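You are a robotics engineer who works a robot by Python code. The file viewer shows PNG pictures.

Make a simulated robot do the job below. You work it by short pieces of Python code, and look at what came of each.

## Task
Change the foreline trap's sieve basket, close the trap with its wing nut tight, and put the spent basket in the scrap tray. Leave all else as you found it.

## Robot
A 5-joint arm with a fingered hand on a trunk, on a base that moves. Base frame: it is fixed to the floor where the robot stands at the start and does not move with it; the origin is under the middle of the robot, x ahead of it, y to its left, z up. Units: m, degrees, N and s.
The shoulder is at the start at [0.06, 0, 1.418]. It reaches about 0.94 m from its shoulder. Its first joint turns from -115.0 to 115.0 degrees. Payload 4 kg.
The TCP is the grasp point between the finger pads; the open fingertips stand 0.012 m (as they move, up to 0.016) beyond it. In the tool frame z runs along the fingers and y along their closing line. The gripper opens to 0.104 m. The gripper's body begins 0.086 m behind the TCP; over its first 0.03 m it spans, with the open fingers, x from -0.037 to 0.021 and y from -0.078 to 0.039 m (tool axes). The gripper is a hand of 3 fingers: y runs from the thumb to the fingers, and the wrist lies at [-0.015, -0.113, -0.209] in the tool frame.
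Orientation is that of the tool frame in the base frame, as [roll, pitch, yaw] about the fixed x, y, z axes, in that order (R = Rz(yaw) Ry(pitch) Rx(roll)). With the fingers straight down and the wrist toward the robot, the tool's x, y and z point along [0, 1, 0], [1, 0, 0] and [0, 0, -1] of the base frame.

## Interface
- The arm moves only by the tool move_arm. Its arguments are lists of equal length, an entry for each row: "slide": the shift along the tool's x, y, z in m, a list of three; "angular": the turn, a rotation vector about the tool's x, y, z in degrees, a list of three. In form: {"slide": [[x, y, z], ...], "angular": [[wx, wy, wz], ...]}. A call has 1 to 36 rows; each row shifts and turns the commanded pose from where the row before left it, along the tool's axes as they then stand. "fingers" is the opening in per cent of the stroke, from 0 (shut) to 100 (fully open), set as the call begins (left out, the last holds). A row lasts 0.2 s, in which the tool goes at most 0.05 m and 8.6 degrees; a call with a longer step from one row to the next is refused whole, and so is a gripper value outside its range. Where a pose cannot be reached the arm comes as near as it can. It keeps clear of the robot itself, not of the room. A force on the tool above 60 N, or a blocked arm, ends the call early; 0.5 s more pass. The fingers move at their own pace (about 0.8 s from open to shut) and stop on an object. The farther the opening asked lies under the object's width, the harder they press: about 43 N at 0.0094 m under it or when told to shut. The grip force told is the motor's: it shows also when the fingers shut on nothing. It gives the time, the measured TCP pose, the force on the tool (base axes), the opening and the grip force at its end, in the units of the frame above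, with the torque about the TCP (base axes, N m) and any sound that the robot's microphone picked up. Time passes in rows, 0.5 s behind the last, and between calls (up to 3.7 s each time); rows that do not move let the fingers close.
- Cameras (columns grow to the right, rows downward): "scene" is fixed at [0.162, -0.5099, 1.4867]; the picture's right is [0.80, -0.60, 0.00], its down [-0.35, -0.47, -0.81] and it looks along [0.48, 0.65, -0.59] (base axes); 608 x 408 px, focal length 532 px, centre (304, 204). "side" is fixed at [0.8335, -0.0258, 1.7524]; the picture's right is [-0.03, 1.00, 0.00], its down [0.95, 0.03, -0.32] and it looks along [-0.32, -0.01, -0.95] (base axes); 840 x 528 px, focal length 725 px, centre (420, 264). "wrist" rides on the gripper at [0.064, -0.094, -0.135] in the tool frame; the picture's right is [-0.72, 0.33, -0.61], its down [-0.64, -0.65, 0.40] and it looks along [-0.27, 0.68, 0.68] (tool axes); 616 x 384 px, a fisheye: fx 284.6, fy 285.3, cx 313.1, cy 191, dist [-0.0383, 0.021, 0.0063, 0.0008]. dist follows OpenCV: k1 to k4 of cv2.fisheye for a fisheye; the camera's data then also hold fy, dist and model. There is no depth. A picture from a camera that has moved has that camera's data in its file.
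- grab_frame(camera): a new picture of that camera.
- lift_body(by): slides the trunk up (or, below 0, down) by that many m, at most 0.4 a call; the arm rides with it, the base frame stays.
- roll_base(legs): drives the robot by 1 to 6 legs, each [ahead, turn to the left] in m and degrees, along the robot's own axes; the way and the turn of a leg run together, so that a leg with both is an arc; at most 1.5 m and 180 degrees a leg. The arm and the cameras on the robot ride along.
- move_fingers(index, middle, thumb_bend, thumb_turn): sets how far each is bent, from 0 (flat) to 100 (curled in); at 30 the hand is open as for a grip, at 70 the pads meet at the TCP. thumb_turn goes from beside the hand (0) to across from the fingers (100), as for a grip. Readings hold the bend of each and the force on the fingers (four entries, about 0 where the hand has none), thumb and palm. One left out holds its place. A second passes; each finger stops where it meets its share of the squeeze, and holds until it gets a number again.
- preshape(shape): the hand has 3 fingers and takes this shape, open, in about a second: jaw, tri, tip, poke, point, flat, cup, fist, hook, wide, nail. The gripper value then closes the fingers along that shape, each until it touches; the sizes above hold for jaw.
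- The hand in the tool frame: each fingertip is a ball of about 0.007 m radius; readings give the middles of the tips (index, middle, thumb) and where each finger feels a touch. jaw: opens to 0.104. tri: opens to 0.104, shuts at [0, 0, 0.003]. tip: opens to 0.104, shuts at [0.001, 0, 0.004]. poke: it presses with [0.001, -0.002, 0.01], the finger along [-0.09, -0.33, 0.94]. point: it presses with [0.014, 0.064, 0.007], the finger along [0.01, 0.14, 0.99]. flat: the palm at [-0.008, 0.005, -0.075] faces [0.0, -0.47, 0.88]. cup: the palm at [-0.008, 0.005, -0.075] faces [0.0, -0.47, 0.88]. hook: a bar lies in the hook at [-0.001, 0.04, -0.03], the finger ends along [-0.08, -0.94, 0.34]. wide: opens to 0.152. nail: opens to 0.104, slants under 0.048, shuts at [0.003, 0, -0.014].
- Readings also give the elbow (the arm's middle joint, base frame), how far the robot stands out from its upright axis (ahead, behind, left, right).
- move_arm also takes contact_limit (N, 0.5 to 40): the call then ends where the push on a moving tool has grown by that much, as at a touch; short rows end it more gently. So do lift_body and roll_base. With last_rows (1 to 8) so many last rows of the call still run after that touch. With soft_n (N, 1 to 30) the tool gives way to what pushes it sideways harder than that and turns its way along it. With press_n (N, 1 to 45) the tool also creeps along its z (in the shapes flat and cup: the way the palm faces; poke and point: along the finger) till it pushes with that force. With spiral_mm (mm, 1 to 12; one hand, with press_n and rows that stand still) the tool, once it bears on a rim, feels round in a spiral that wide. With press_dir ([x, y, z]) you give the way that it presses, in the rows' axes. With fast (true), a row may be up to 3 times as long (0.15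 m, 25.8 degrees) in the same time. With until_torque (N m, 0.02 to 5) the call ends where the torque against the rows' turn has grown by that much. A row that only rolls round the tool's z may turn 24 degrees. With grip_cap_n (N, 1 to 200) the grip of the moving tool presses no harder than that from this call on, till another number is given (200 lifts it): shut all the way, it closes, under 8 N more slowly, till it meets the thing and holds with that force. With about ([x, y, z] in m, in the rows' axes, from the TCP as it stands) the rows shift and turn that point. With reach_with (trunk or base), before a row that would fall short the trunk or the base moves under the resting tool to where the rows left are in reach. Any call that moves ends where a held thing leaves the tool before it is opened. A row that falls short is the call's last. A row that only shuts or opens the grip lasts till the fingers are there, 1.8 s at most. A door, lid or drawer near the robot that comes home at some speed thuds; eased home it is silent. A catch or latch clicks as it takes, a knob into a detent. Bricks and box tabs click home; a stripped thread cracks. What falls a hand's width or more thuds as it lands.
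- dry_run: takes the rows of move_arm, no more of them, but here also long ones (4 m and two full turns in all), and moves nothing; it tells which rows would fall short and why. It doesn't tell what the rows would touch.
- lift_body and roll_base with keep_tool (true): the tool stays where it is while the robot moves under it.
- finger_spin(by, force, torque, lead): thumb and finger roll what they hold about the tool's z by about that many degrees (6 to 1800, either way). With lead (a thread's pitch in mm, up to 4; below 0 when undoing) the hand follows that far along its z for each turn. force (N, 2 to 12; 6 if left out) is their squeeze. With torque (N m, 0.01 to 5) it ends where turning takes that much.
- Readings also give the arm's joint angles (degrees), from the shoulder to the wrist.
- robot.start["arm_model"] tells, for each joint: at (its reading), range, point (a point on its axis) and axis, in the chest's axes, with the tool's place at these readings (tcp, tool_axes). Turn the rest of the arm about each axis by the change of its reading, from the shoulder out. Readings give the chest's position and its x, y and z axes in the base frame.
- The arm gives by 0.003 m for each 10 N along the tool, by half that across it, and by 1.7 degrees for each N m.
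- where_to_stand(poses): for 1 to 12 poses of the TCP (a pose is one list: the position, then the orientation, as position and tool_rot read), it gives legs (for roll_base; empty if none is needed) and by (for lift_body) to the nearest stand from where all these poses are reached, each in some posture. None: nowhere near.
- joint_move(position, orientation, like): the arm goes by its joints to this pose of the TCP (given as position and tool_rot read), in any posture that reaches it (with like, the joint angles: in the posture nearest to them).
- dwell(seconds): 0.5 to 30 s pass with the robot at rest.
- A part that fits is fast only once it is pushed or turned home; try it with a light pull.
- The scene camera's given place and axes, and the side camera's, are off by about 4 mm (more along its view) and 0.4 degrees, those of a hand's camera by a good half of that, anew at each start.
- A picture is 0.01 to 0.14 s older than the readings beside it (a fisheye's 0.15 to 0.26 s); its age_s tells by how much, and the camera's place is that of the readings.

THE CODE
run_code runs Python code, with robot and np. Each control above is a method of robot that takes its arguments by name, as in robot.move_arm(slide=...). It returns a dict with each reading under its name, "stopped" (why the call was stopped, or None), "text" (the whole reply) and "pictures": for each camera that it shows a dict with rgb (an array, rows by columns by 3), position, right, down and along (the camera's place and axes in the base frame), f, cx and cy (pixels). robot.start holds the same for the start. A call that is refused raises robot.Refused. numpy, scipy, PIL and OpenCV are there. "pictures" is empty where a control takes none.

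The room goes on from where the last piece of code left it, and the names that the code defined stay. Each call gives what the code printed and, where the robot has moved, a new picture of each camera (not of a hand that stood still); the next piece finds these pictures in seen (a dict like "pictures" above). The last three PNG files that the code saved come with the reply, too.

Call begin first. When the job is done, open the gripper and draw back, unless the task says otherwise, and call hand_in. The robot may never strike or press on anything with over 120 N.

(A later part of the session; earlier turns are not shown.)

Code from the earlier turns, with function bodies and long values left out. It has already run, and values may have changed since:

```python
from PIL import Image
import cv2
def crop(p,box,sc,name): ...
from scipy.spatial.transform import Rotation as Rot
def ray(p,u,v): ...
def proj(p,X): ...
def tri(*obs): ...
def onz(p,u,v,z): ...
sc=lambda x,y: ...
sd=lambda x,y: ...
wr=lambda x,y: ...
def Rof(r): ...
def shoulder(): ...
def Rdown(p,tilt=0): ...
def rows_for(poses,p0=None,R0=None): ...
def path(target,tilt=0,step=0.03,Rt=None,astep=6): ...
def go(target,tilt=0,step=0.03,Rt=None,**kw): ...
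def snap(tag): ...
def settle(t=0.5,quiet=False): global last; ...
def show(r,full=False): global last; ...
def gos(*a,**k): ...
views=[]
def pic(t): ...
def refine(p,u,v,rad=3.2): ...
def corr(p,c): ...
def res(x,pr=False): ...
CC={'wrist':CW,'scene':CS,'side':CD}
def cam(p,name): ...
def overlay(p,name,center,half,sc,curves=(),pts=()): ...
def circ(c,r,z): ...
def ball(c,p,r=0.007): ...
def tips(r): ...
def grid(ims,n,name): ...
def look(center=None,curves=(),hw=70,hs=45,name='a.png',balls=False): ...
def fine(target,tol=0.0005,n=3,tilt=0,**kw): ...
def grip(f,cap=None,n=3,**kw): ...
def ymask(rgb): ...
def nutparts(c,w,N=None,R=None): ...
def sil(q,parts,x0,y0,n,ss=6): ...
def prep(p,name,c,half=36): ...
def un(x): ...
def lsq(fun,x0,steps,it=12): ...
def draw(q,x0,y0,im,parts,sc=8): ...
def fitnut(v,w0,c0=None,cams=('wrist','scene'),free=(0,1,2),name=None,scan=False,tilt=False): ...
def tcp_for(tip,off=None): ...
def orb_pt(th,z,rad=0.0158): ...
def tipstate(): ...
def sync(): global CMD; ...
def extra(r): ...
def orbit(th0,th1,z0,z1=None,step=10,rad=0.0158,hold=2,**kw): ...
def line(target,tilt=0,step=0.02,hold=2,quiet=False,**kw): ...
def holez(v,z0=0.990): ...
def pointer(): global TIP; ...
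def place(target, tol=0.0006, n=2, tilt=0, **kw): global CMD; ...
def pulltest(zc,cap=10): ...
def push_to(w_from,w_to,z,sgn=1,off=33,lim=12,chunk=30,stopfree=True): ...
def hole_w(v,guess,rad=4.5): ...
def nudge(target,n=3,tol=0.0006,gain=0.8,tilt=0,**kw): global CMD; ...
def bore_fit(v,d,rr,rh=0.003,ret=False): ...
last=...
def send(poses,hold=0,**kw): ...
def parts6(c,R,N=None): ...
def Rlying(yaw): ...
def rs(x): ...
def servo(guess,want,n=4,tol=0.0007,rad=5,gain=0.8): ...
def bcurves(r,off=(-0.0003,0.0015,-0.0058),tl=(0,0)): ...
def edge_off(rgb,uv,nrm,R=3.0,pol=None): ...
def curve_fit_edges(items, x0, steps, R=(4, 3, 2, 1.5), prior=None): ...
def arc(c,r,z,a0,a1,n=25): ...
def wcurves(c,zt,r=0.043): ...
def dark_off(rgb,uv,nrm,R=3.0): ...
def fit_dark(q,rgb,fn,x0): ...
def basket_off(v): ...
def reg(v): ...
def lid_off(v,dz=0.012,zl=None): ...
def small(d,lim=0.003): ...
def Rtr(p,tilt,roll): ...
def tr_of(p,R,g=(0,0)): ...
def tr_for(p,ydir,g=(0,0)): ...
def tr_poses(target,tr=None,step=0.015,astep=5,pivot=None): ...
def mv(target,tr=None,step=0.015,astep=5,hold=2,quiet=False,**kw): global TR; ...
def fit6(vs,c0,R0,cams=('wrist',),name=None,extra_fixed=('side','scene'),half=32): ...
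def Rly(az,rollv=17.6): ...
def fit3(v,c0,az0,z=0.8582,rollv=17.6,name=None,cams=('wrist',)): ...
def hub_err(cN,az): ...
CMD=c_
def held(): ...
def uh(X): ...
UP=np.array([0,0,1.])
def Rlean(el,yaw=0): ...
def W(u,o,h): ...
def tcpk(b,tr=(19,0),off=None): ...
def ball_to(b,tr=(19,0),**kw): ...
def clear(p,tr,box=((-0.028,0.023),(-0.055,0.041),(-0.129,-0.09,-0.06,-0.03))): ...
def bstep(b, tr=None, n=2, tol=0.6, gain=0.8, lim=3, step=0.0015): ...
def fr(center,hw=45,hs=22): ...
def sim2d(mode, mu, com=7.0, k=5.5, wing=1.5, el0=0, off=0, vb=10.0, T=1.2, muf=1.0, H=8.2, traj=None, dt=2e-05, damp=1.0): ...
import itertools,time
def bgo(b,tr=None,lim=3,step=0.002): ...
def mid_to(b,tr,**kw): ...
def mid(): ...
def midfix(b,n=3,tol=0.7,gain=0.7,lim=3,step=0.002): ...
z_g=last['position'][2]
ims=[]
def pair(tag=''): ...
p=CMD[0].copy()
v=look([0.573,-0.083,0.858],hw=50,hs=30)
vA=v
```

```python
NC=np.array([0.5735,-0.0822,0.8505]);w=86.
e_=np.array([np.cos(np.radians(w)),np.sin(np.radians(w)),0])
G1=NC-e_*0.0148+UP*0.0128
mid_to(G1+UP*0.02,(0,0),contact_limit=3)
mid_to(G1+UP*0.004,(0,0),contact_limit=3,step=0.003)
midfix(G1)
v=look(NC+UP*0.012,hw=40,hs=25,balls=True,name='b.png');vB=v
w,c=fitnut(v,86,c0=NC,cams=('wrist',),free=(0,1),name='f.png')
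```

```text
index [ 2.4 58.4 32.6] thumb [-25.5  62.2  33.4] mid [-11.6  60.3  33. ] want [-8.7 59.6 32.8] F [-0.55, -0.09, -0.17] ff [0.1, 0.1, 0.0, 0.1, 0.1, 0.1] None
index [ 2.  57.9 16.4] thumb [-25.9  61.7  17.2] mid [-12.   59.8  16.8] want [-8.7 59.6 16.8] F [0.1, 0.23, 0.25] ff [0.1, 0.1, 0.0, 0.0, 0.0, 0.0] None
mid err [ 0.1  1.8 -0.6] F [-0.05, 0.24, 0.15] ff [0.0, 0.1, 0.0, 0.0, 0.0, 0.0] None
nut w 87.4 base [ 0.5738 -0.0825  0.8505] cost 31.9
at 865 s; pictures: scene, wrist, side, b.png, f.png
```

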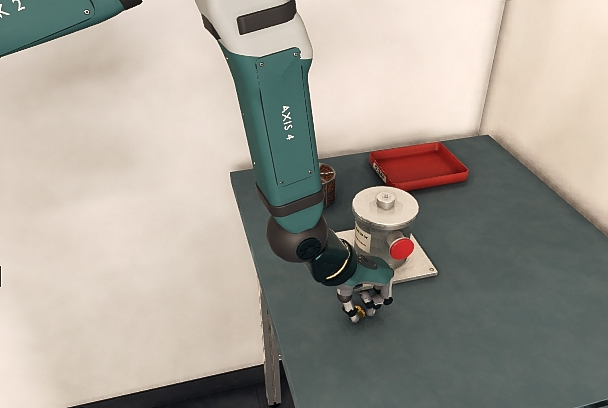

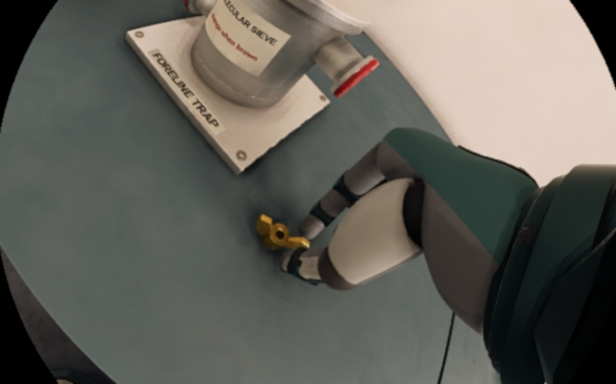

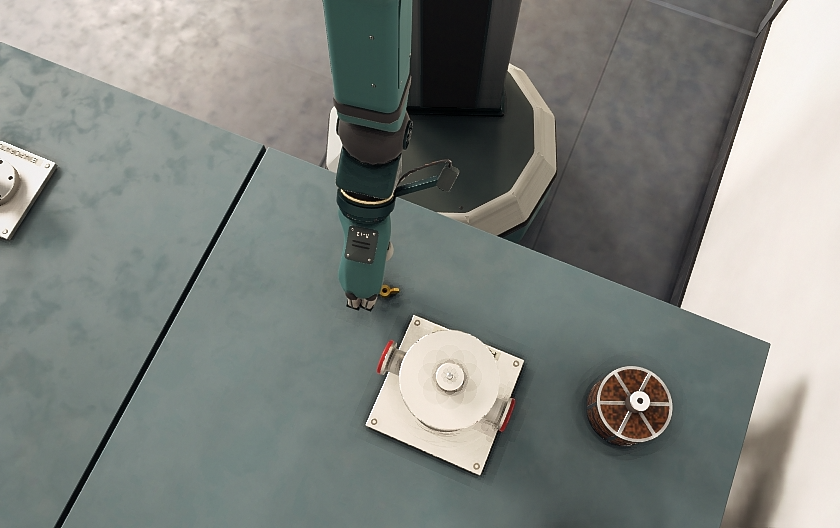

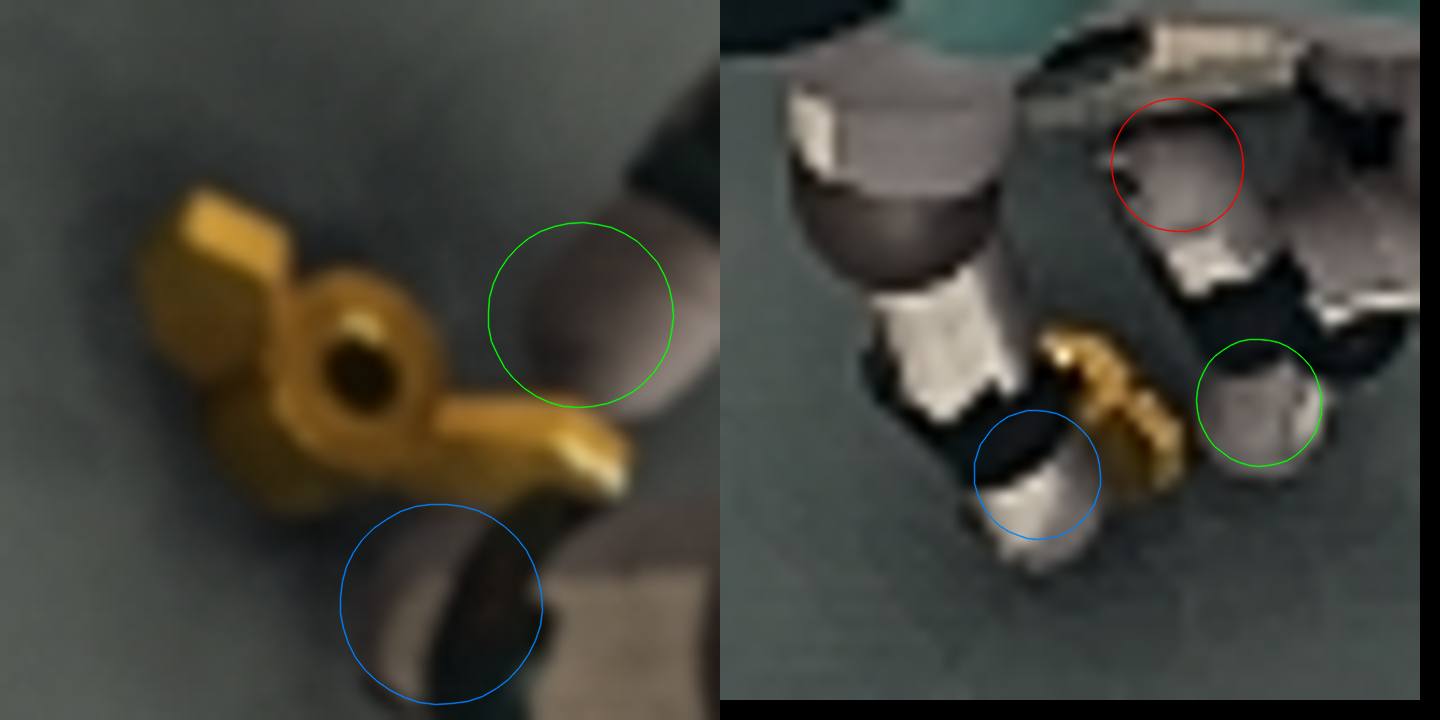

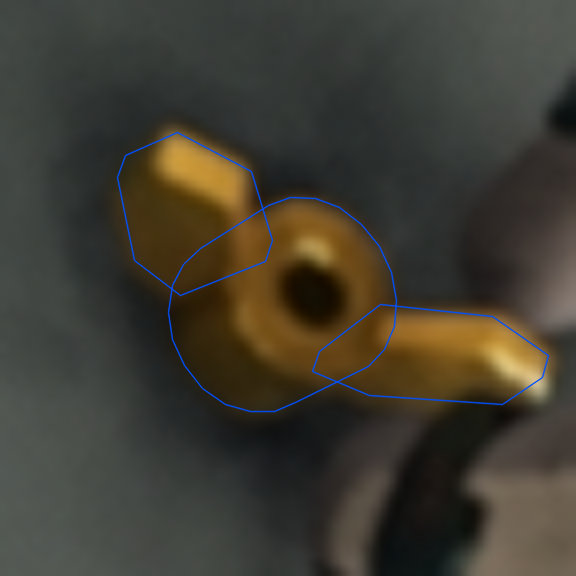

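```python
mv(CMD[0]+[0,-0.0016,0.0003],hold=4);print((mid()-G1)*1000)
if (mid()-G1)[1]>0.0009: mv(CMD[0]+[0,-0.001,0.0],hold=4);print((mid()-G1)*1000)
vB=snap('B')
grip(0,cap=6,n=8);settle(1.0);print(last['fingertips'])
vC=look(NC+UP*0.012,hw=35,hs=25,name='b.png')
z_g=last['position'][2]
mv(CMD[0]+UP*0.006,step=0.002,hold=3);settle(1.0);print(last['fingertips'])
vD=look(NC+UP*0.018,hw=35,hs=25,name='a.png')
w,c=fitnut(vD,86,c0=NC+UP*0.006,cams=('wrist','side'),free=(0,1),name='f.png',tilt=True)
```

```text
t 866.0 pos [0.5717, -0.0978, 0.8679] rot [179.8, 0.2, 77.8] F [-0.1, -0.6, -0.4] T [-0.06, 0.03, 0.04] open 0.0119 g 0.2 ff [0.1, 0.0, 0.1, 0.0, 0.0, 0.0] STOP: None
   > mean force: [-0.02, -0.21, 0.15]
[-0.6452 -0.5692  0.7992]
t 868.4 pos [0.5717, -0.0978, 0.8679] rot [179.8, 0.2, 77.8] F [-0.5, -0.1, -0.3] T [-0.04, 0.02, 0.0] open 0.0002 g 5.6 ff [6.3, 0.0, 0.0, 0.0, 6.2, 0.0] STOP: None
   > mean force: [-0.04, -0.08, 0.02]
   > touch: [[0.0004, 0.0033, 0.0036], -, [0.0016, -0.001, 0.002]]
   tips [[0.0009, 0.0075, 0.0031], [-0.0087, -0.0025, -0.0583], [0.0003, -0.0062, 0.0024]] [69.0, 100.0, 70.0, 100.0]
t 869.4 pos [0.5717, -0.0978, 0.8679] rot [179.8, 0.2, 77.8] F [0.4, 0.3, 0.5] T [0.0, -0.04, 0.02] open 0.0002 g 5.8 ff [6.3, 0.0, 0.0, 0.0, 6.3, 0.0] STOP: None
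   > mean force: [0.07, -0.21, -0.09]
   > touch: [[0.0004, 0.003, 0.0044], -, [0.0008, -0.0012, 0.0033]]
[[0.0009, 0.0075, 0.0031], [-0.0087, -0.0025, -0.0583], [0.0003, -0.0062, 0.0024]]
t 870.9 pos [0.5723, -0.0989, 0.8732] rot [179.8, 0.2, 77.8] F [0.1, 0.4, -0.5] T [-0.01, 0.02, -0.01] open 0.0002 g 6.0 ff [6.2, 0.0, 0.0, 0.0, 6.3, 0.0] STOP: None
   > mean force: [0.31, -0.29, -0.46]
   > touch: [[0.0008, 0.0025, 0.0035], -, [0.001, -0.0011, 0.0026]]
t 871.9 pos [0.5723, -0.0989, 0.8731] rot [179.8, 0.2, 77.8] F [0.7, -0.4, 0.3] T [0.03, 0.01, 0.05] open 0.0002 g 6.1 ff [6.4, 0.1, 0.0, 0.0, 6.3, 0.0] STOP: None
   > mean force: [0.03, -0.01, -0.15]
   > touch: [[0.0012, 0.0031, 0.0045], -, [0.0015, -0.0009, 0.0028]]
[[0.0009, 0.0075, 0.0031], [-0.0087, -0.0025, -0.0583], [0.0003, -0.0062, 0.0024]]
nut w 90.5 base [ 0.575  -0.0815  0.8565] cost 214.8 ('tilt', array([6.864 , 6.4267]))
at 872 s; pictures: scene, wrist, side, b.png, a.png, f.png
```

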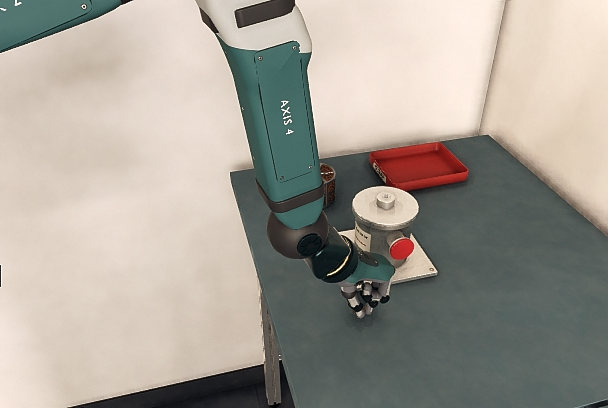

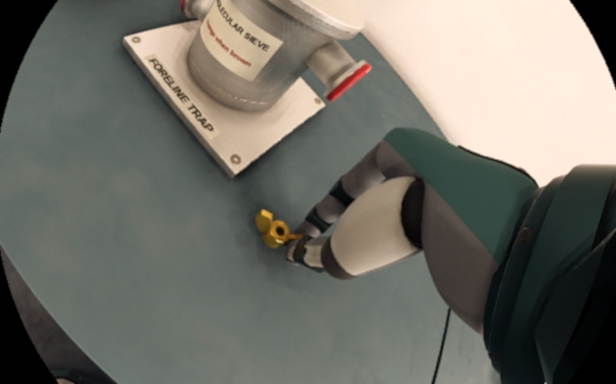

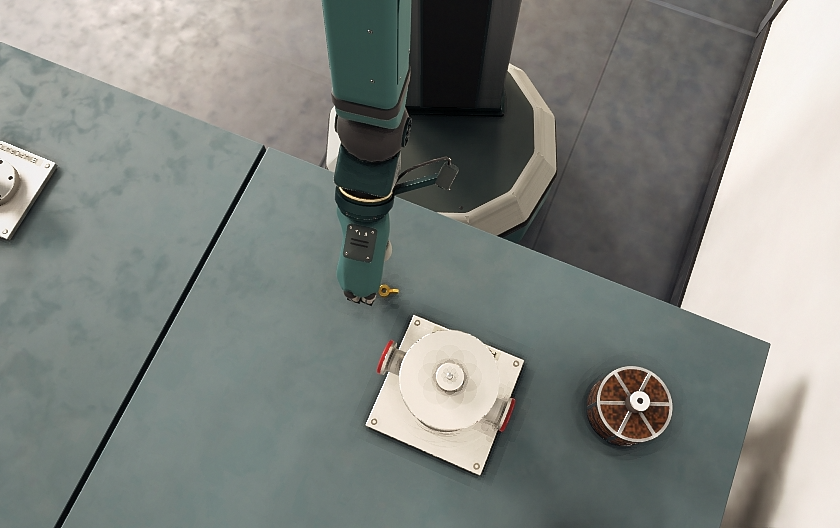

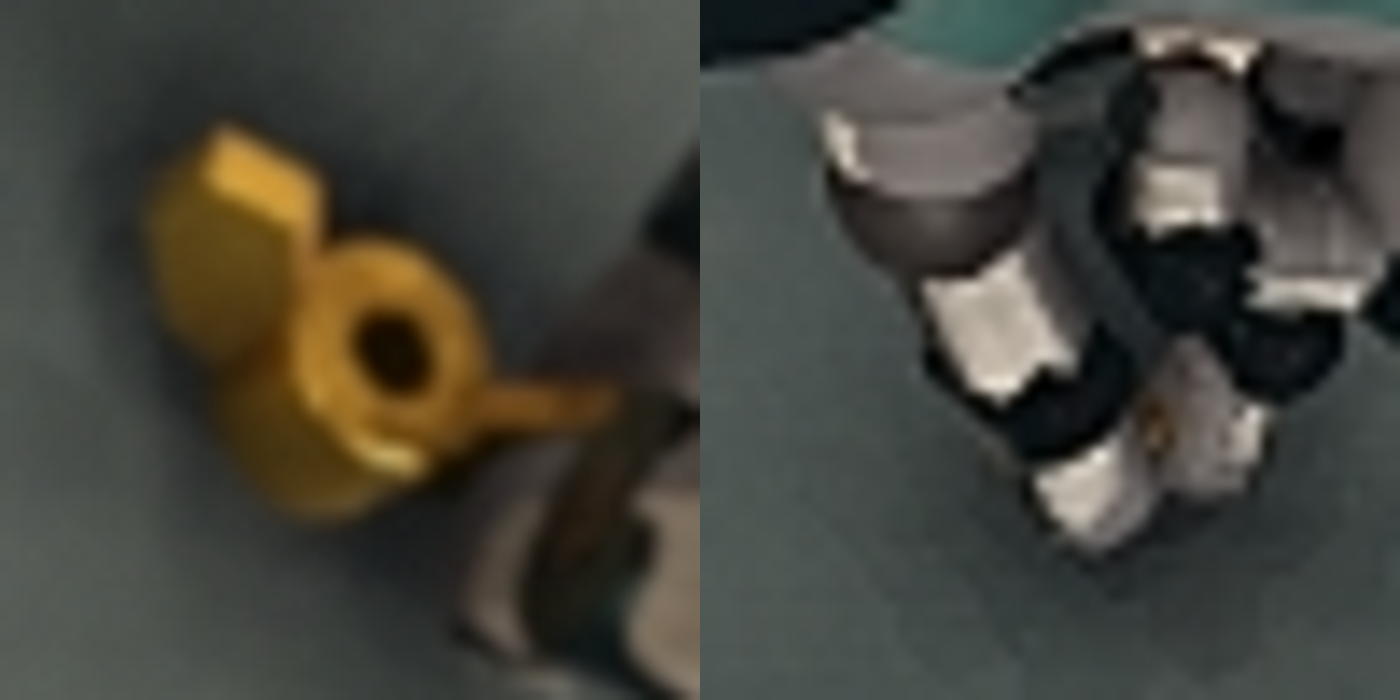

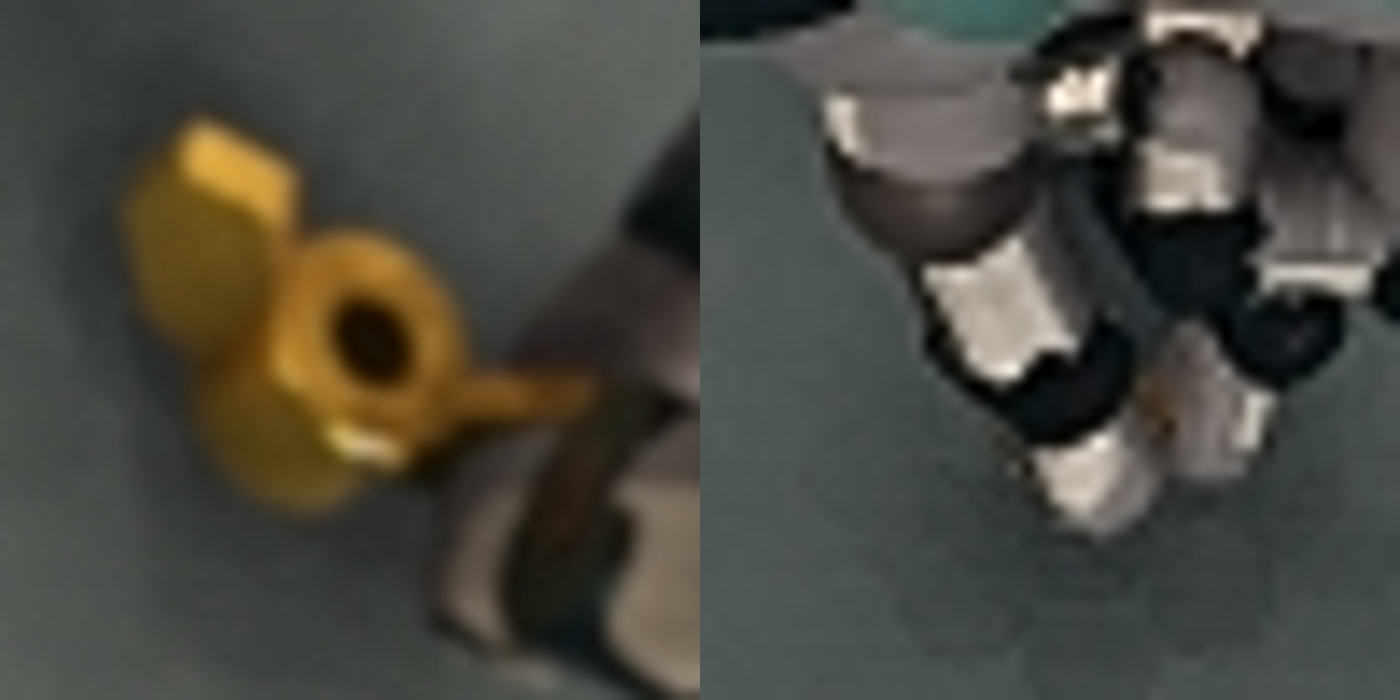

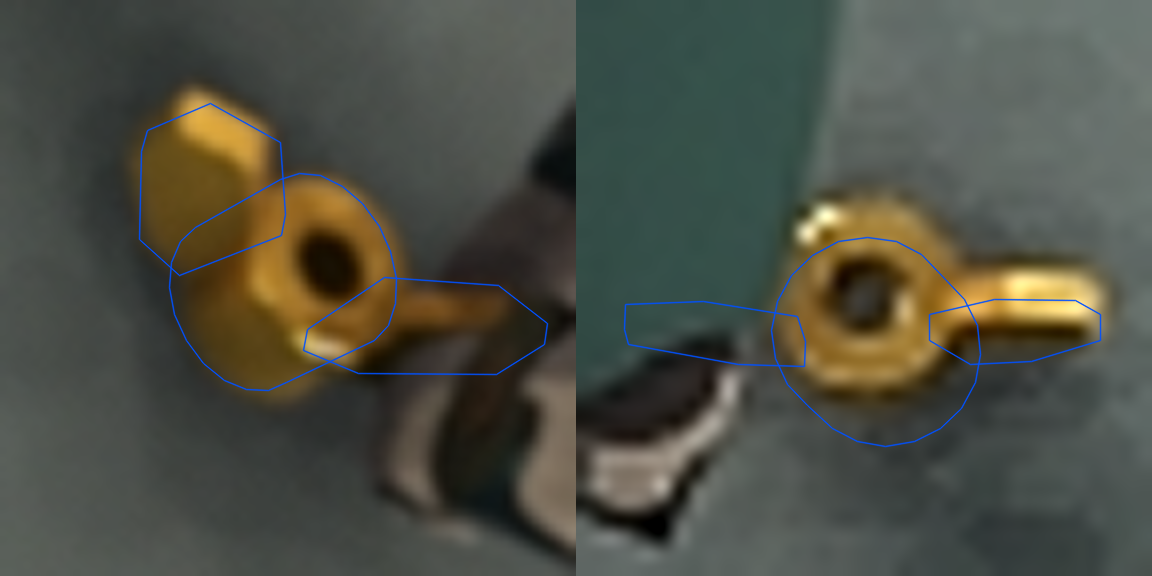

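```python
m0=mid().copy()
TN=(-14,0)
mid_to(m0+UP*0.002,TN,astep=3)
vE=look(NC+UP*0.018,hw=35,hs=25,name='a.png')
mid_to(np.r_[m0[:2],0.8505+0.0148],TN,step=0.0012,contact_limit=2.5)
settle(0.5)
vF=snap('F')
grip(7,cap=6,n=5);settle(0.7)
vG=snap('G')
cc=NC+UP*0.010
grid([overlay(x['wrist'],'wrist',np.array([280.,232]),30,8) for x in (vE,vF,vG)]+[overlay(x['side'],'side',cc,20,12) for x in (vE,vF,vG)],3,'b.png')
```

```text
index [-4.  59.5 22.3] thumb [-17.2  62.   19.7] mid [-10.6  60.8  21. ] want [-7.6 60.8 21.9] F [-0.33, 0.2, 0.03] ff [6.3, 0.1, 0.0, 0.1, 6.3, 0.0] None
index [-3.2 57.7 14.5] thumb [-16.7  61.2  11.6] mid [-10.   59.5  13.1] want [-7.6 60.8 14.8] F [0.36, 0.27, 0.87] ff [5.9, 0.0, 0.1, 0.0, 5.7, 0.0] None
t 876.1 pos [0.5702, -0.097, 0.867] rot [166.0, 0.1, 77.6] F [0.6, -0.6, 1.1] T [-0.03, 0.01, 0.02] open 0.0002 g 6.1 ff [5.7, 0.0, 0.1, 0.0, 5.7, 0.1] STOP: None
   > mean force: [0.0, -0.12, 0.25]
   > touch: [[0.0015, 0.0035, 0.0039], -, [0.0005, -0.0003, 0.004]]
t 878.2 pos [0.5702, -0.097, 0.8669] rot [166.0, 0.1, 77.6] F [-0.4, 1.3, -0.1] T [0.01, 0.0, 0.01] open 0.005 g 0.1 ff [0.0, 0.0, 0.0, 0.1, 0.1, 0.0] STOP: None
   > mean force: [0.03, 0.19, -0.04]
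   tips [[0.0002, 0.0093, 0.0035], [-0.0095, -0.0041, -0.0474], [-0.0006, -0.012, 0.0033]] [66.0, 93.0, 68.0, 100.0]
t 878.9 pos [0.5702, -0.097, 0.8669] rot [166.0, 0.1, 77.6] F [0.3, 0.6, -0.1] T [-0.01, -0.03, -0.02] open 0.005 g 0.1 ff [0.0, 0.0, 0.0, 0.0, 0.1, 0.0] STOP: None
   > mean force: [0.03, -0.26, 0.21]
at 879 s; pictures: scene, wrist, side, a.png, b.png
```

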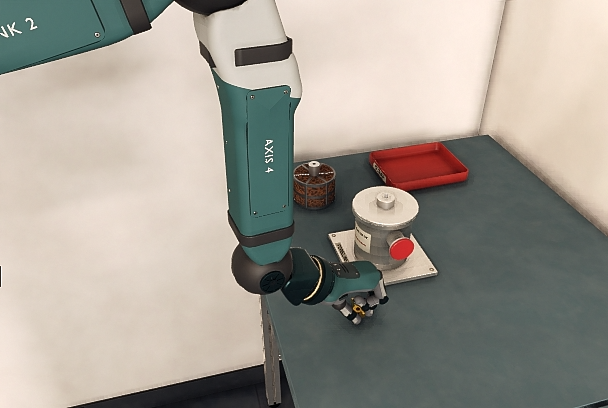

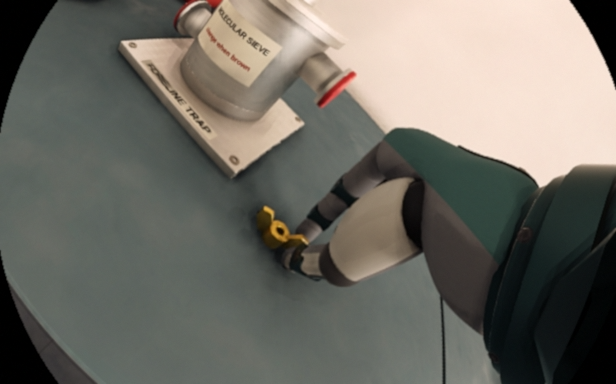

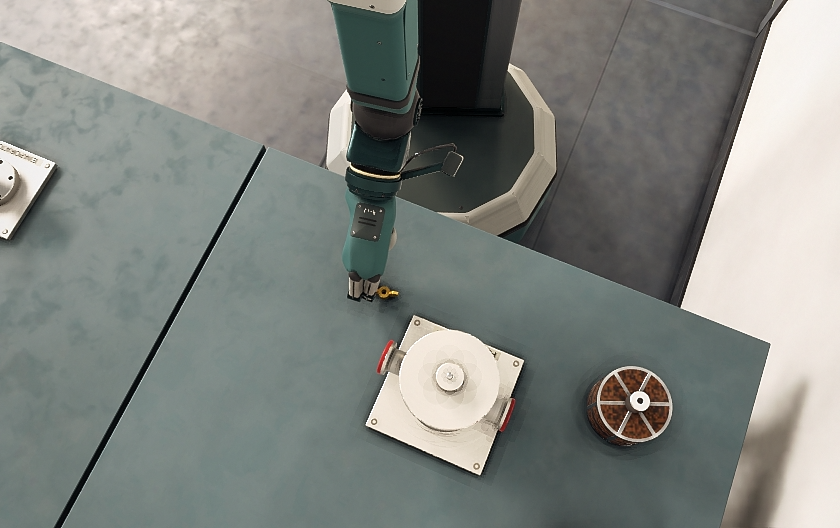

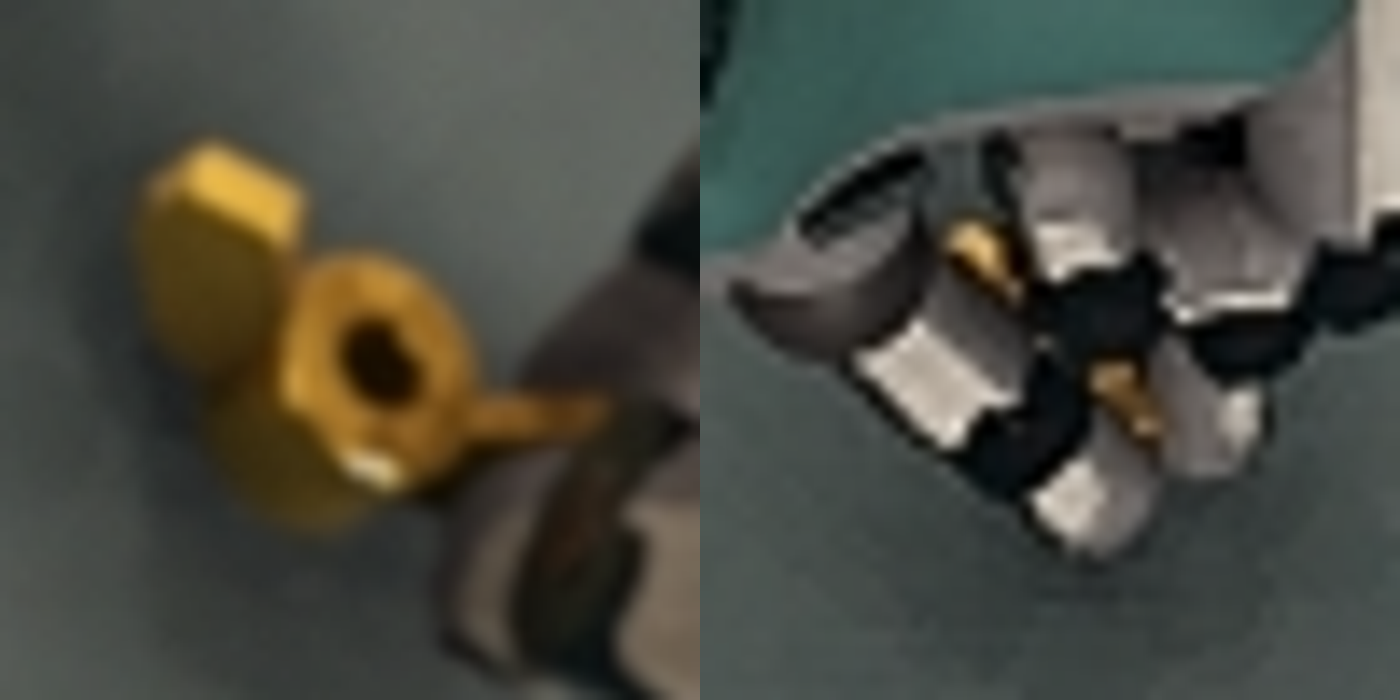

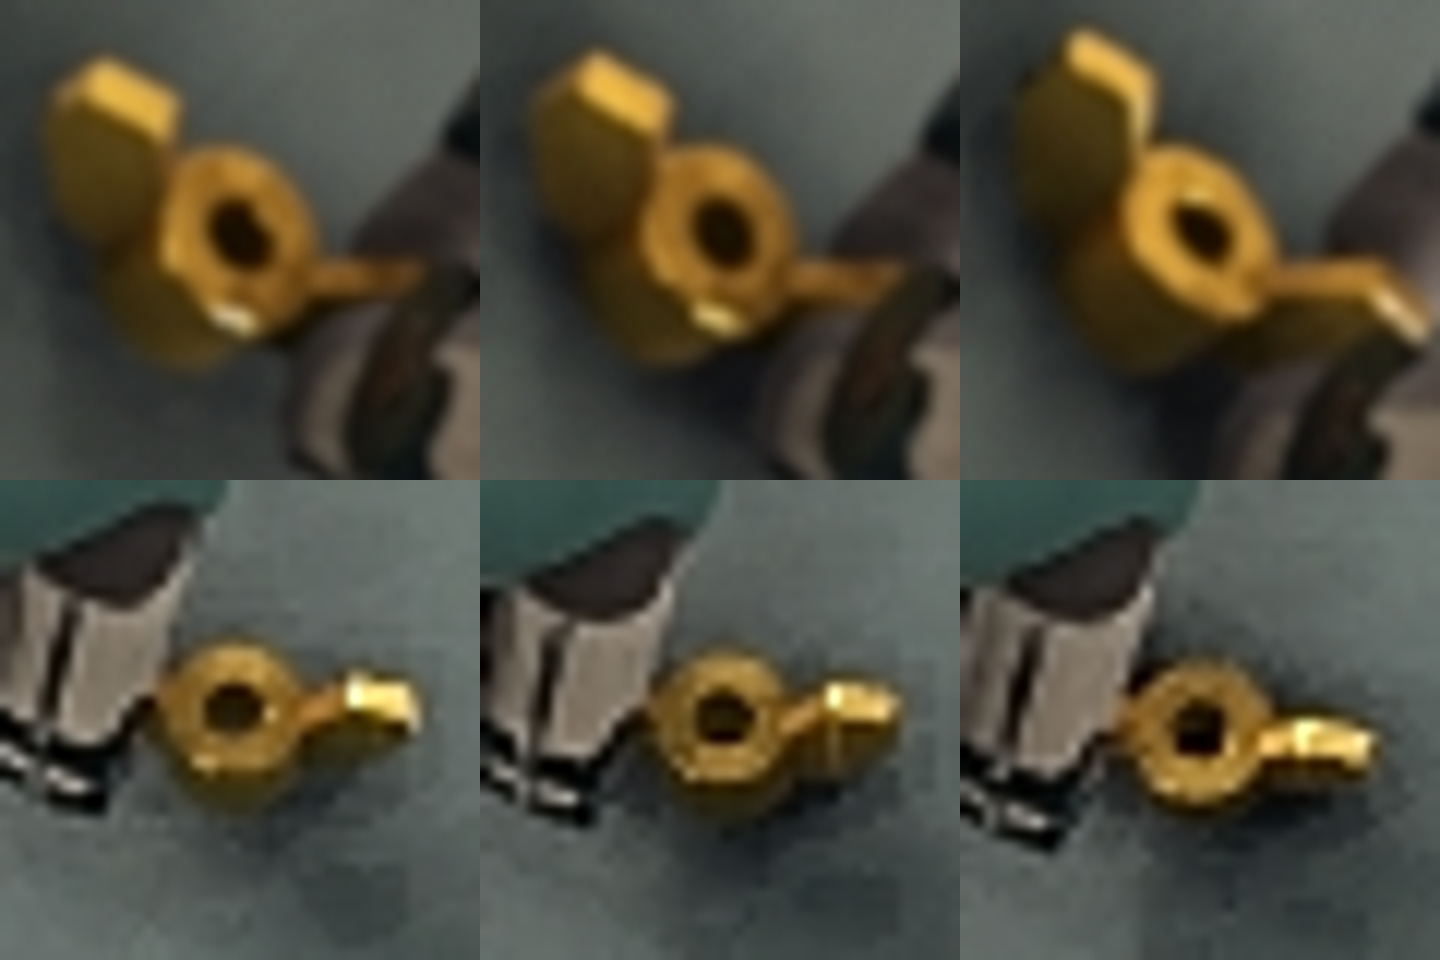

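```python
print(CC)
from scipy.ndimage import gaussian_filter
def rays(p,U,V):
    x=(U-p['cx'])/p['f'];y=(V-p['cy'])/p.get('fy',p['f'])
    if p.get('model')=='fisheye':
        td=np.hypot(x,y);k=p['dist'];th=td.copy()
        for _ in range(8): th=th-(th*(1+k[0]*th**2+k[1]*th**4+k[2]*th**6+k[3]*th**8)-td)/(1+3*k[0]*th**2+5*k[1]*th**4+7*k[2]*th**6+9*k[3]*th**8)
        s=np.sin(th)/td;c=np.stack([x*s,y*s,np.cos(th)],-1)
    else:
        c=np.stack([x,y,np.ones_like(x)],-1);c/=np.linalg.norm(c,axis=-1,keepdims=True)
    return c@np.array([p['right'],p['down'],p['along']])
SH=np.array([7.5,11.25,2.9,3.0, 6.5,0.5, 11.9,1.7, 19,11.5, 18,18.2, 11.7,18.9, 5.3,11.2])  # r,h,bore,t,poly (mm)
NL=1+1+1+10+2*8
def cast(o,D,S):
    r,h,rb,t=S[:4];P=S[4:].reshape(-1,2);N=len(D);T=np.full(N,1e9);L=np.zeros(N,int)
    tt=(h-o[2])/D[:,2];q=o[:2]+D[:,:2]*tt[:,None];rr=np.hypot(*q.T);m=(rr<r)&(o[2]>h);T[m]=tt[m];L[m]=np.where(rr[m]<rb,2,1)
    a=(D[:,:2]**2).sum(1);b=D[:,:2]@o[:2];c=o[:2]@o[:2]-r*r;ds=b*b-a*c;tt=(-b-np.sqrt(np.maximum(ds,0)))/a;z=o[2]+D[:,2]*tt
    m=(ds>0)&(z>0)&(z<h)&(tt<T);q=o[:2]+D[m,:2]*tt[m,None]
    an=(np.arctan2(q[:,1],q[:,0])-np.arctan2(o[1],o[0])+np.pi)%(2*np.pi)-np.pi
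    T[m]=tt[m];L[m]=3+np.clip(((an/np.pi+.5)*10).astype(int),0,9)
    for k,s in enumerate((1,-1)):
        ns=[];dd=[]
        for i in range(6):
            e=P[(i+1)%6]-P[i];n=np.array([e[1],-e[0]]);n/=np.linalg.norm(n);ns.append([s*n[0],0,n[1]]);dd.append(n@P[i])
        ns+=[[0,1,0],[0,-1,0]];dd+=[t/2,t/2];ns=np.array(ns);dd=np.array(dd)
        den=D@ns.T;tt=(dd-ns@o)/den;tin=np.where(den<0,tt,-1e9);j=tin.argmax(1);t0=tin.max(1);t1=np.where(den>0,tt,1e9).min(1)
        m=(t0<t1)&(t0<T);T[m]=t0[m];L[m]=13+8*k+j[m]
    return L
class Obs:
    def __init__(s,v,name,center,half,ss=4,sig=0.75,tips_=None,keep=None):
        s.q=cam(v[name],name);u=proj(s.q,center)[0];s.x0,s.y0=int(u[0]-half),int(u[1]-half);s.n=n=2*half;s.ss=ss;s.sig=sig
        s.im=v[name]['rgb'][s.y0:s.y0+n,s.x0:s.x0+n].astype(float)
        g=(np.arange(n*ss)+.5)/ss-.5;U,V=np.meshgrid(s.x0+g,s.y0+g);s.D=rays(s.q,U,V).reshape(-1,3);s.o=np.array(s.q['position'])
        s.keep=np.ones((n,n),bool) if keep is None else keep(*np.meshgrid(s.x0+np.arange(n),s.y0+np.arange(n)))
        s.m=None;yy,xx=np.mgrid[0:n,0:n];cs=np.linspace(0,n-1,5);B=np.stack([np.exp(-((xx-a)**2+(yy-b)**2)/(2*(n/5.5)**2)) for a in cs for b in cs],-1);s.B=B/B.sum(-1,keepdims=True)
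    def cov(s,c,R,S):
        L=cast(R.T@(s.o-c)*1000,s.D@R,S);n,ss=s.n,s.ss
        idx=(np.arange(n*ss)//ss);pix=(idx[:,None]*n+idx[None,:]).ravel()
        A=np.bincount(pix*NL+L,minlength=n*n*NL).reshape(n,n,NL)/ss**2
        return gaussian_filter(A,(s.sig,s.sig,0),mode='nearest')
    def setmask(s,c,R,S):
        A=s.cov(c,R,S);s.m=(cv2.dilate((A[...,0]<0.7).astype(np.uint8),np.ones((7,7),np.uint8))>0)&s.keep
    def res(s,c,R,S,img=False):
        A=s.cov(c,R,S);X=np.concatenate([A[...,1:],A[...,:1]*s.B],-1);Xm=X[s.m];y=s.im[s.m]
        pr=np.r_[np.tile([[120,85,25.]],(NL-1,1)),np.tile([y.mean(0)],(25,1))];pr[1]=25
        co=pr+np.linalg.solve(Xm.T@Xm+0.02*np.eye(X.shape[-1]),Xm.T@(y-Xm@pr))
        if img: return X@co
        e=(Xm@co-y)/10;return (np.sign(e)*np.sqrt(2*(np.sqrt(1+e*e)-1))).ravel()
    def pic(s,c,R,S,sc=6):
        a=np.clip(s.res(c,R,S,True),0,255);a[~s.m]=s.im[~s.m]*0.4
        f=lambda z:np.array(Image.fromarray(z.astype(np.uint8)).resize((360,360),Image.BICUBIC));return [f(s.im),f(a)]
def Rw(w,tx=0,ty=0): return Rot.from_rotvec(np.radians([tx,ty,0])).as_matrix()@Rot.from_rotvec([0,0,np.radians(w)]).as_matrix()
def gn(rs,x,h,it=8,show=False):
    r=rs(x);c=r@r;lam=1e-2
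    for i in range(it):
        J=np.stack([(rs(x+np.eye(len(x))[k]*h[k])-rs(x-np.eye(len(x))[k]*h[k]))/2 for k in range(len(x))],1);H=J.T@J;g=J.T@r;best=None
        for l in (1e-3,3e-2,0.3):
            for sc in (1,2):
                xn=x-sc*h*np.linalg.solve(H+l*np.diag(np.diag(H))+1e-3*np.eye(len(x)),g);rn=rs(xn)
                if best is None or rn@rn<best[0]: best=(rn@rn,xn,rn)
        if best[0]>c*0.999:
            if best[0]<c: c,x,r=best
            break
        c,x,r=best
    return x,c/len(r)
vU=[x for x in views if x['tag']=='l' and abs(x['r']['t']-821.5)<0.6][0]
cs=[np.array([0.5749,-0.083,0.8505]),np.array([0.5738,-0.0825,0.8505])]
def notfing(v,name,rad=0.0105):
    q=cam(v[name],name);r=v['r'];T=[np.array(r['position'])+Rof(r)@np.array(t) for t in (r['fingertips'][0],r['fingertips'][2])]
    def k(U,V):
        D=rays(q,U.astype(float),V.astype(float));o=np.array(q['position']);ok=np.ones(U.shape,bool)
        for t,dr in zip(T,([0,0.35,-0.94],[0,-0.45,-0.9])):
            for s_ in (0,0.005,0.01,0.015,0.02,0.03):
                p=t+Rof(r)@np.array(dr)*s_-o;ok&=np.linalg.norm(np.cross(D,p),axis=-1)>rad
        return ok
    return k
O=[Obs(vA,'wrist',cs[0]+UP*0.01,32),Obs(vB,'wrist',cs[1]+UP*0.01,34,keep=notfing(vB,'wrist',0.009)),Obs(vG,'wrist',cs[1]+UP*0.01,36,keep=notfing(vG,'wrist',0.009)),Obs(vA,'side',cs[0]+UP*0.01,22,sig=0.55)]
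P0=[]
for o in O:
    x=np.array([573.5,-82.5,86. if o is not O[2] else 78.])
    for rep in range(2):
        o.setmask(np.r_[x[:2]/1000,0.8505],Rw(x[2]),SH)
        x,c_=gn(lambda x:o.res(np.r_[x[:2]/1000,0.8505],Rw(x[2]),SH),x,np.array([0.3,0.3,1.5]))
    P0.append(x);print(x,c_)
ims=[o.pic(np.r_[x[:2]/1000,0.8505],Rw(x[2]),SH) for o,x in zip(O,P0)]
grid([a[0] for a in ims]+[a[1] for a in ims],4,'a.png')
```

```text
{'wrist': array([ 0.0013,  0.0019, -0.0049, -0.0018, -0.0027, -0.0041]), 'scene': array([-0.0032, -0.0027,  0.0019,  0.004 , -0.0075,  0.0031]), 'side': array([-0.0032, -0.0018, -0.0026, -0.    ,  0.0008,  0.0028])}
[573.7382 -82.8256  87.015 ] 0.7828693246449359
[572.5389 -83.2862  86.0258] 0.7619824080782766
[574.8135 -82.2313  78.204 ] 0.7809673916254462
[571.5995 -82.3324  87.2278] 1.3534669025169486
at 879 s; pictures: a.png
```

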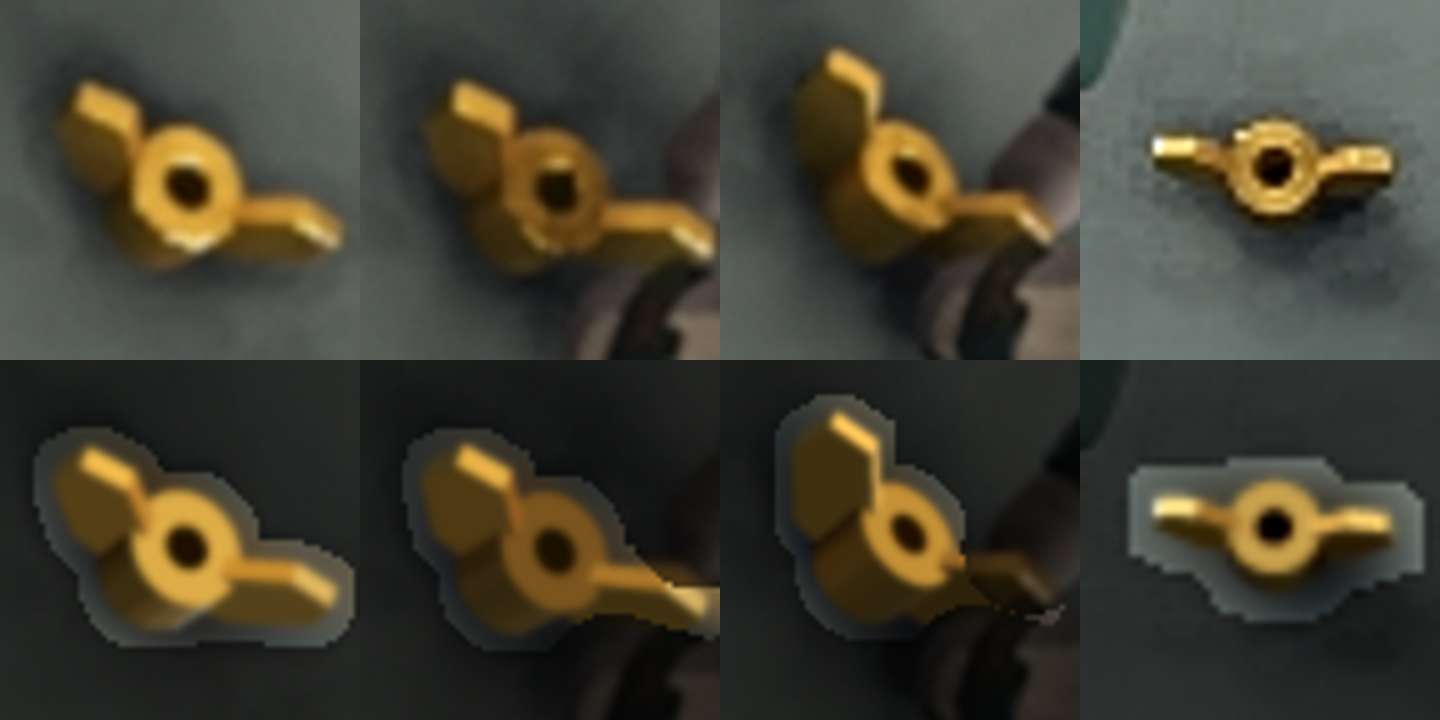

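```python
def byt(t,tag='l'): return [x for x in views if x['tag']==tag and abs(x['r']['t']-t)<0.6][0]
vL1=byt(741.3);vL2=byt(763.7)
lyc=[np.array([0.6036,-0.0829,0.858]),np.array([0.5935,-0.0855,0.858])];lyR=[Rly(-112.5,-17.5),Rly(-163.5,-17.5)]
OL=[Obs(v_,'wrist',c_+R_[:,2]*0.009,32) for v_,c_,R_ in zip((vL1,vL2),lyc,lyR)]
def lypose(x): return np.array([x[0]/1000,x[1]/1000,0.858]),Rly(x[2],x[3])
PL=[]
for o,c_,az in zip(OL,lyc,(-112.5,-163.5)):
    x=np.array([c_[0]*1000+0.5,c_[1]*1000-1,az,-17.5])
    for rep in range(3):
        o.setmask(*lypose(x),SH);x,cst=gn(lambda x:o.res(*lypose(x),SH),x,np.array([0.3,0.3,1.5,2]))
    PL.append(x);print(x,cst)
def allres(z):
    S=z[:16];r=[]
    for i in range(3): x=z[16+3*i:19+3*i];r.append(O[i].res(np.r_[x[:2]/1000,0.8505],Rw(x[2]),S))
    for i in range(2): r.append(OL[i].res(*lypose(z[25+4*i:29+4*i]),S))
    return np.concatenate(r+[(S-SH)*0.7])
z=np.concatenate([SH]+P0[:3]+PL);t0=time.time()
z,cst=gn(allres,z,np.r_[np.full(16,0.25),[0.3,0.3,1.5]*3,[0.3,0.3,1.5,2]*2],it=5);print(time.time()-t0,cst);print(z.round(2))
SH2=z[:16].copy()
ims=[O[i].pic(np.r_[z[16+3*i:18+3*i]/1000,0.8505],Rw(z[18+3*i]),SH2) for i in (0,2)]+[OL[i].pic(*lypose(z[25+4*i:29+4*i]),SH2) for i in range(2)]
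grid([a[0] for a in ims]+[a[1] for a in ims],4,'a.png')
```

```text
[ 604.2727  -83.6839 -111.5785  -18.4812] 0.6027041796932591
[ 592.8741  -85.5435 -162.6156  -20.6943] 0.7201534680161181
72.45901894569397 0.5465344747130135
[   7.8    11.35    3.      3.98    5.49    1.27   11.13    1.55   18.89
   11.68   18.58   18.04   11.86   19.28    6.73   11.62  573.78  -82.91
   87.53  572.64  -83.37   87.1   574.81  -82.4    78.45  604.18  -83.71
 -112.08  -17.05  592.71  -85.76 -162.24  -20.02]
at 879 s; pictures: a.png
```

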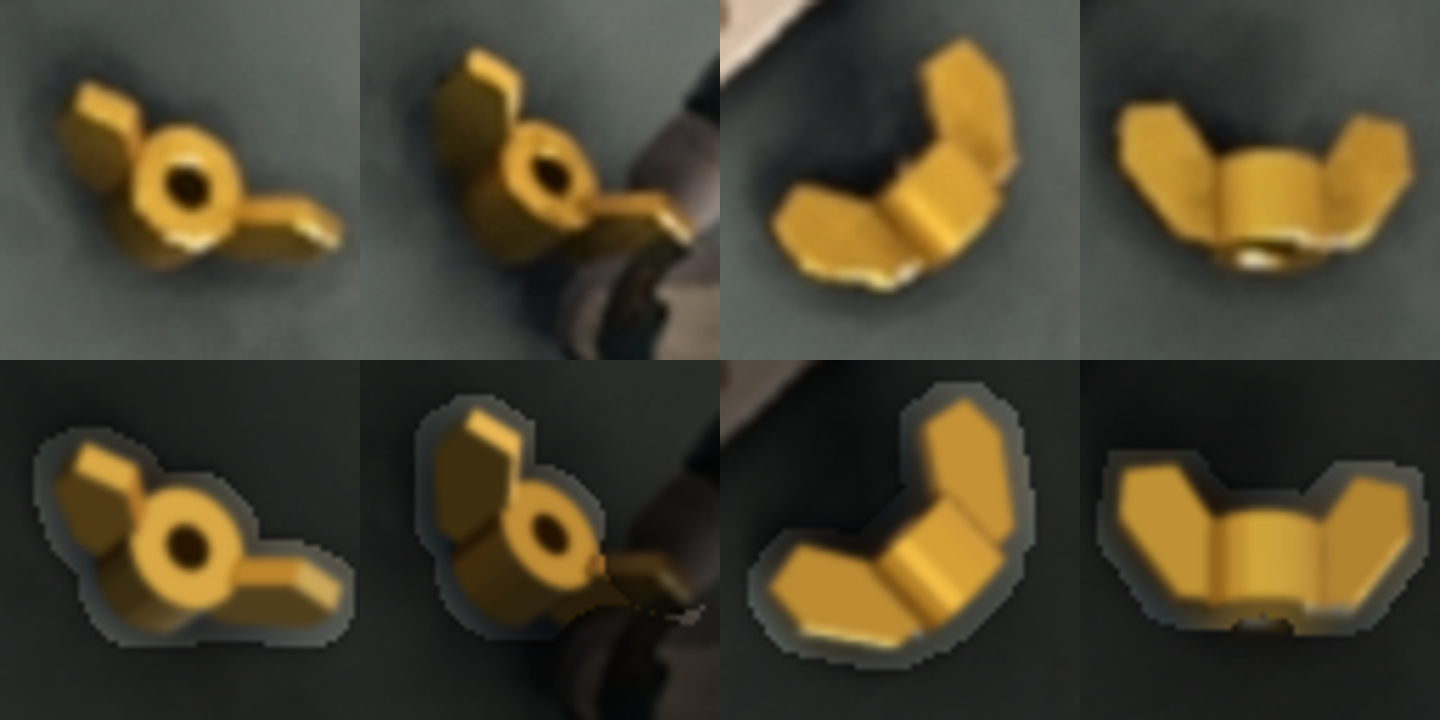

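```python
def fitp(v,c0,w0,t0=(0,0),name=None,frad=0.009,cam_='wrist',freez=False,quiet=False,half=36):
    c0=np.array(c0,float);o=Obs(v,cam_,c0+UP*0.01,half,keep=notfing(v,cam_,frad),sig=0.75 if cam_=='wrist' else 0.55)
    def ps(x): return np.r_[x[:2]/1000,c0[2]+(x[5]/1000 if freez else 0)],Rw(x[2],x[3],x[4])
    x=np.r_[c0[:2]*1000,w0,t0,[0]*freez];h=np.r_[0.3,0.3,1.5,1.5,1.5,[0.4]*freez]
    for rep in range(3):
        o.setmask(*ps(x),SH2);x,cst=gn(lambda x:o.res(*ps(x),SH2),x,h*(2 if rep==0 else 1))
    c,R=ps(x);Rt=Rof(v['r']);ct=Rt.T@(c-np.array(v['r']['position']))
    if not quiet: print('base',c.round(4),'w %.1f'%x[2],'lean to +x %.1f, to +y %.1f'%tuple(np.degrees(np.arcsin(R[:2,2]))),'tool',(ct*1000).round(1),'cost %.2f'%cst)
    fitp.pic=o.pic(c,R,SH2)
    if name: grid(fitp.pic,2,name)
    return c,R,x[2]
ims=[]
for nm,v_,zz,w0 in (('A',vA,0.8505,87),('B',vB,0.8505,87),('G',vG,0.8505,78),('C',vC,0.851,86),('D',vD,0.8562,86),('E',vE,0.858,86),('F',vF,0.851,84)):
    print(nm,v_['r']['tool_rot'],end=' ');fitp(v_,[0.574,-0.0828,zz],w0);ims.append(fitp.pic)
grid([a[0] for a in ims[3:]]+[a[1] for a in ims[3:]],4,'a.png')
```

```text
A [179.7, 0.0, 75.7] base [ 0.5742 -0.0828  0.8505] w 87.6 lean to +x -1.6, to +y -0.3 tool [32.2  3.9 40.1] cost 0.51
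B [179.8, 0.2, 77.8] base [ 0.5731 -0.0836  0.8505] w 86.6 lean to +x -1.6, to +y 0.8 tool [14.2 -1.7 17.3] cost 0.52
G [166.0, 0.1, 77.6] base [ 0.5749 -0.0828  0.8505] w 76.9 lean to +x -0.6, to +y 1.4 tool [14.9 -2.4 16.3] cost 0.55
C [179.8, 0.2, 77.8] base [ 0.575  -0.0842  0.851 ] w 82.5 lean to +x -0.8, to +y 0.1 tool [14.1  0.3 16.9] cost 0.46
D [179.8, 0.2, 77.8] base [ 0.5758 -0.0833  0.8562] w 83.1 lean to +x 0.3, to +y 0.8 tool [16.   0.  16.8] cost 0.54
E [166.0, 0.2, 77.5] base [ 0.5764 -0.0842  0.858 ] w 83.4 lean to +x -13.0, to +y 3.1 tool [14.8  0.4 16.5] cost 0.54
F [166.0, 0.1, 77.6] base [ 0.5775 -0.0832  0.851 ] w 80.8 lean to +x -15.2, to +y 2.4 tool [15.1  0.2 16.5] cost 0.54
at 879 s; pictures: a.png
```

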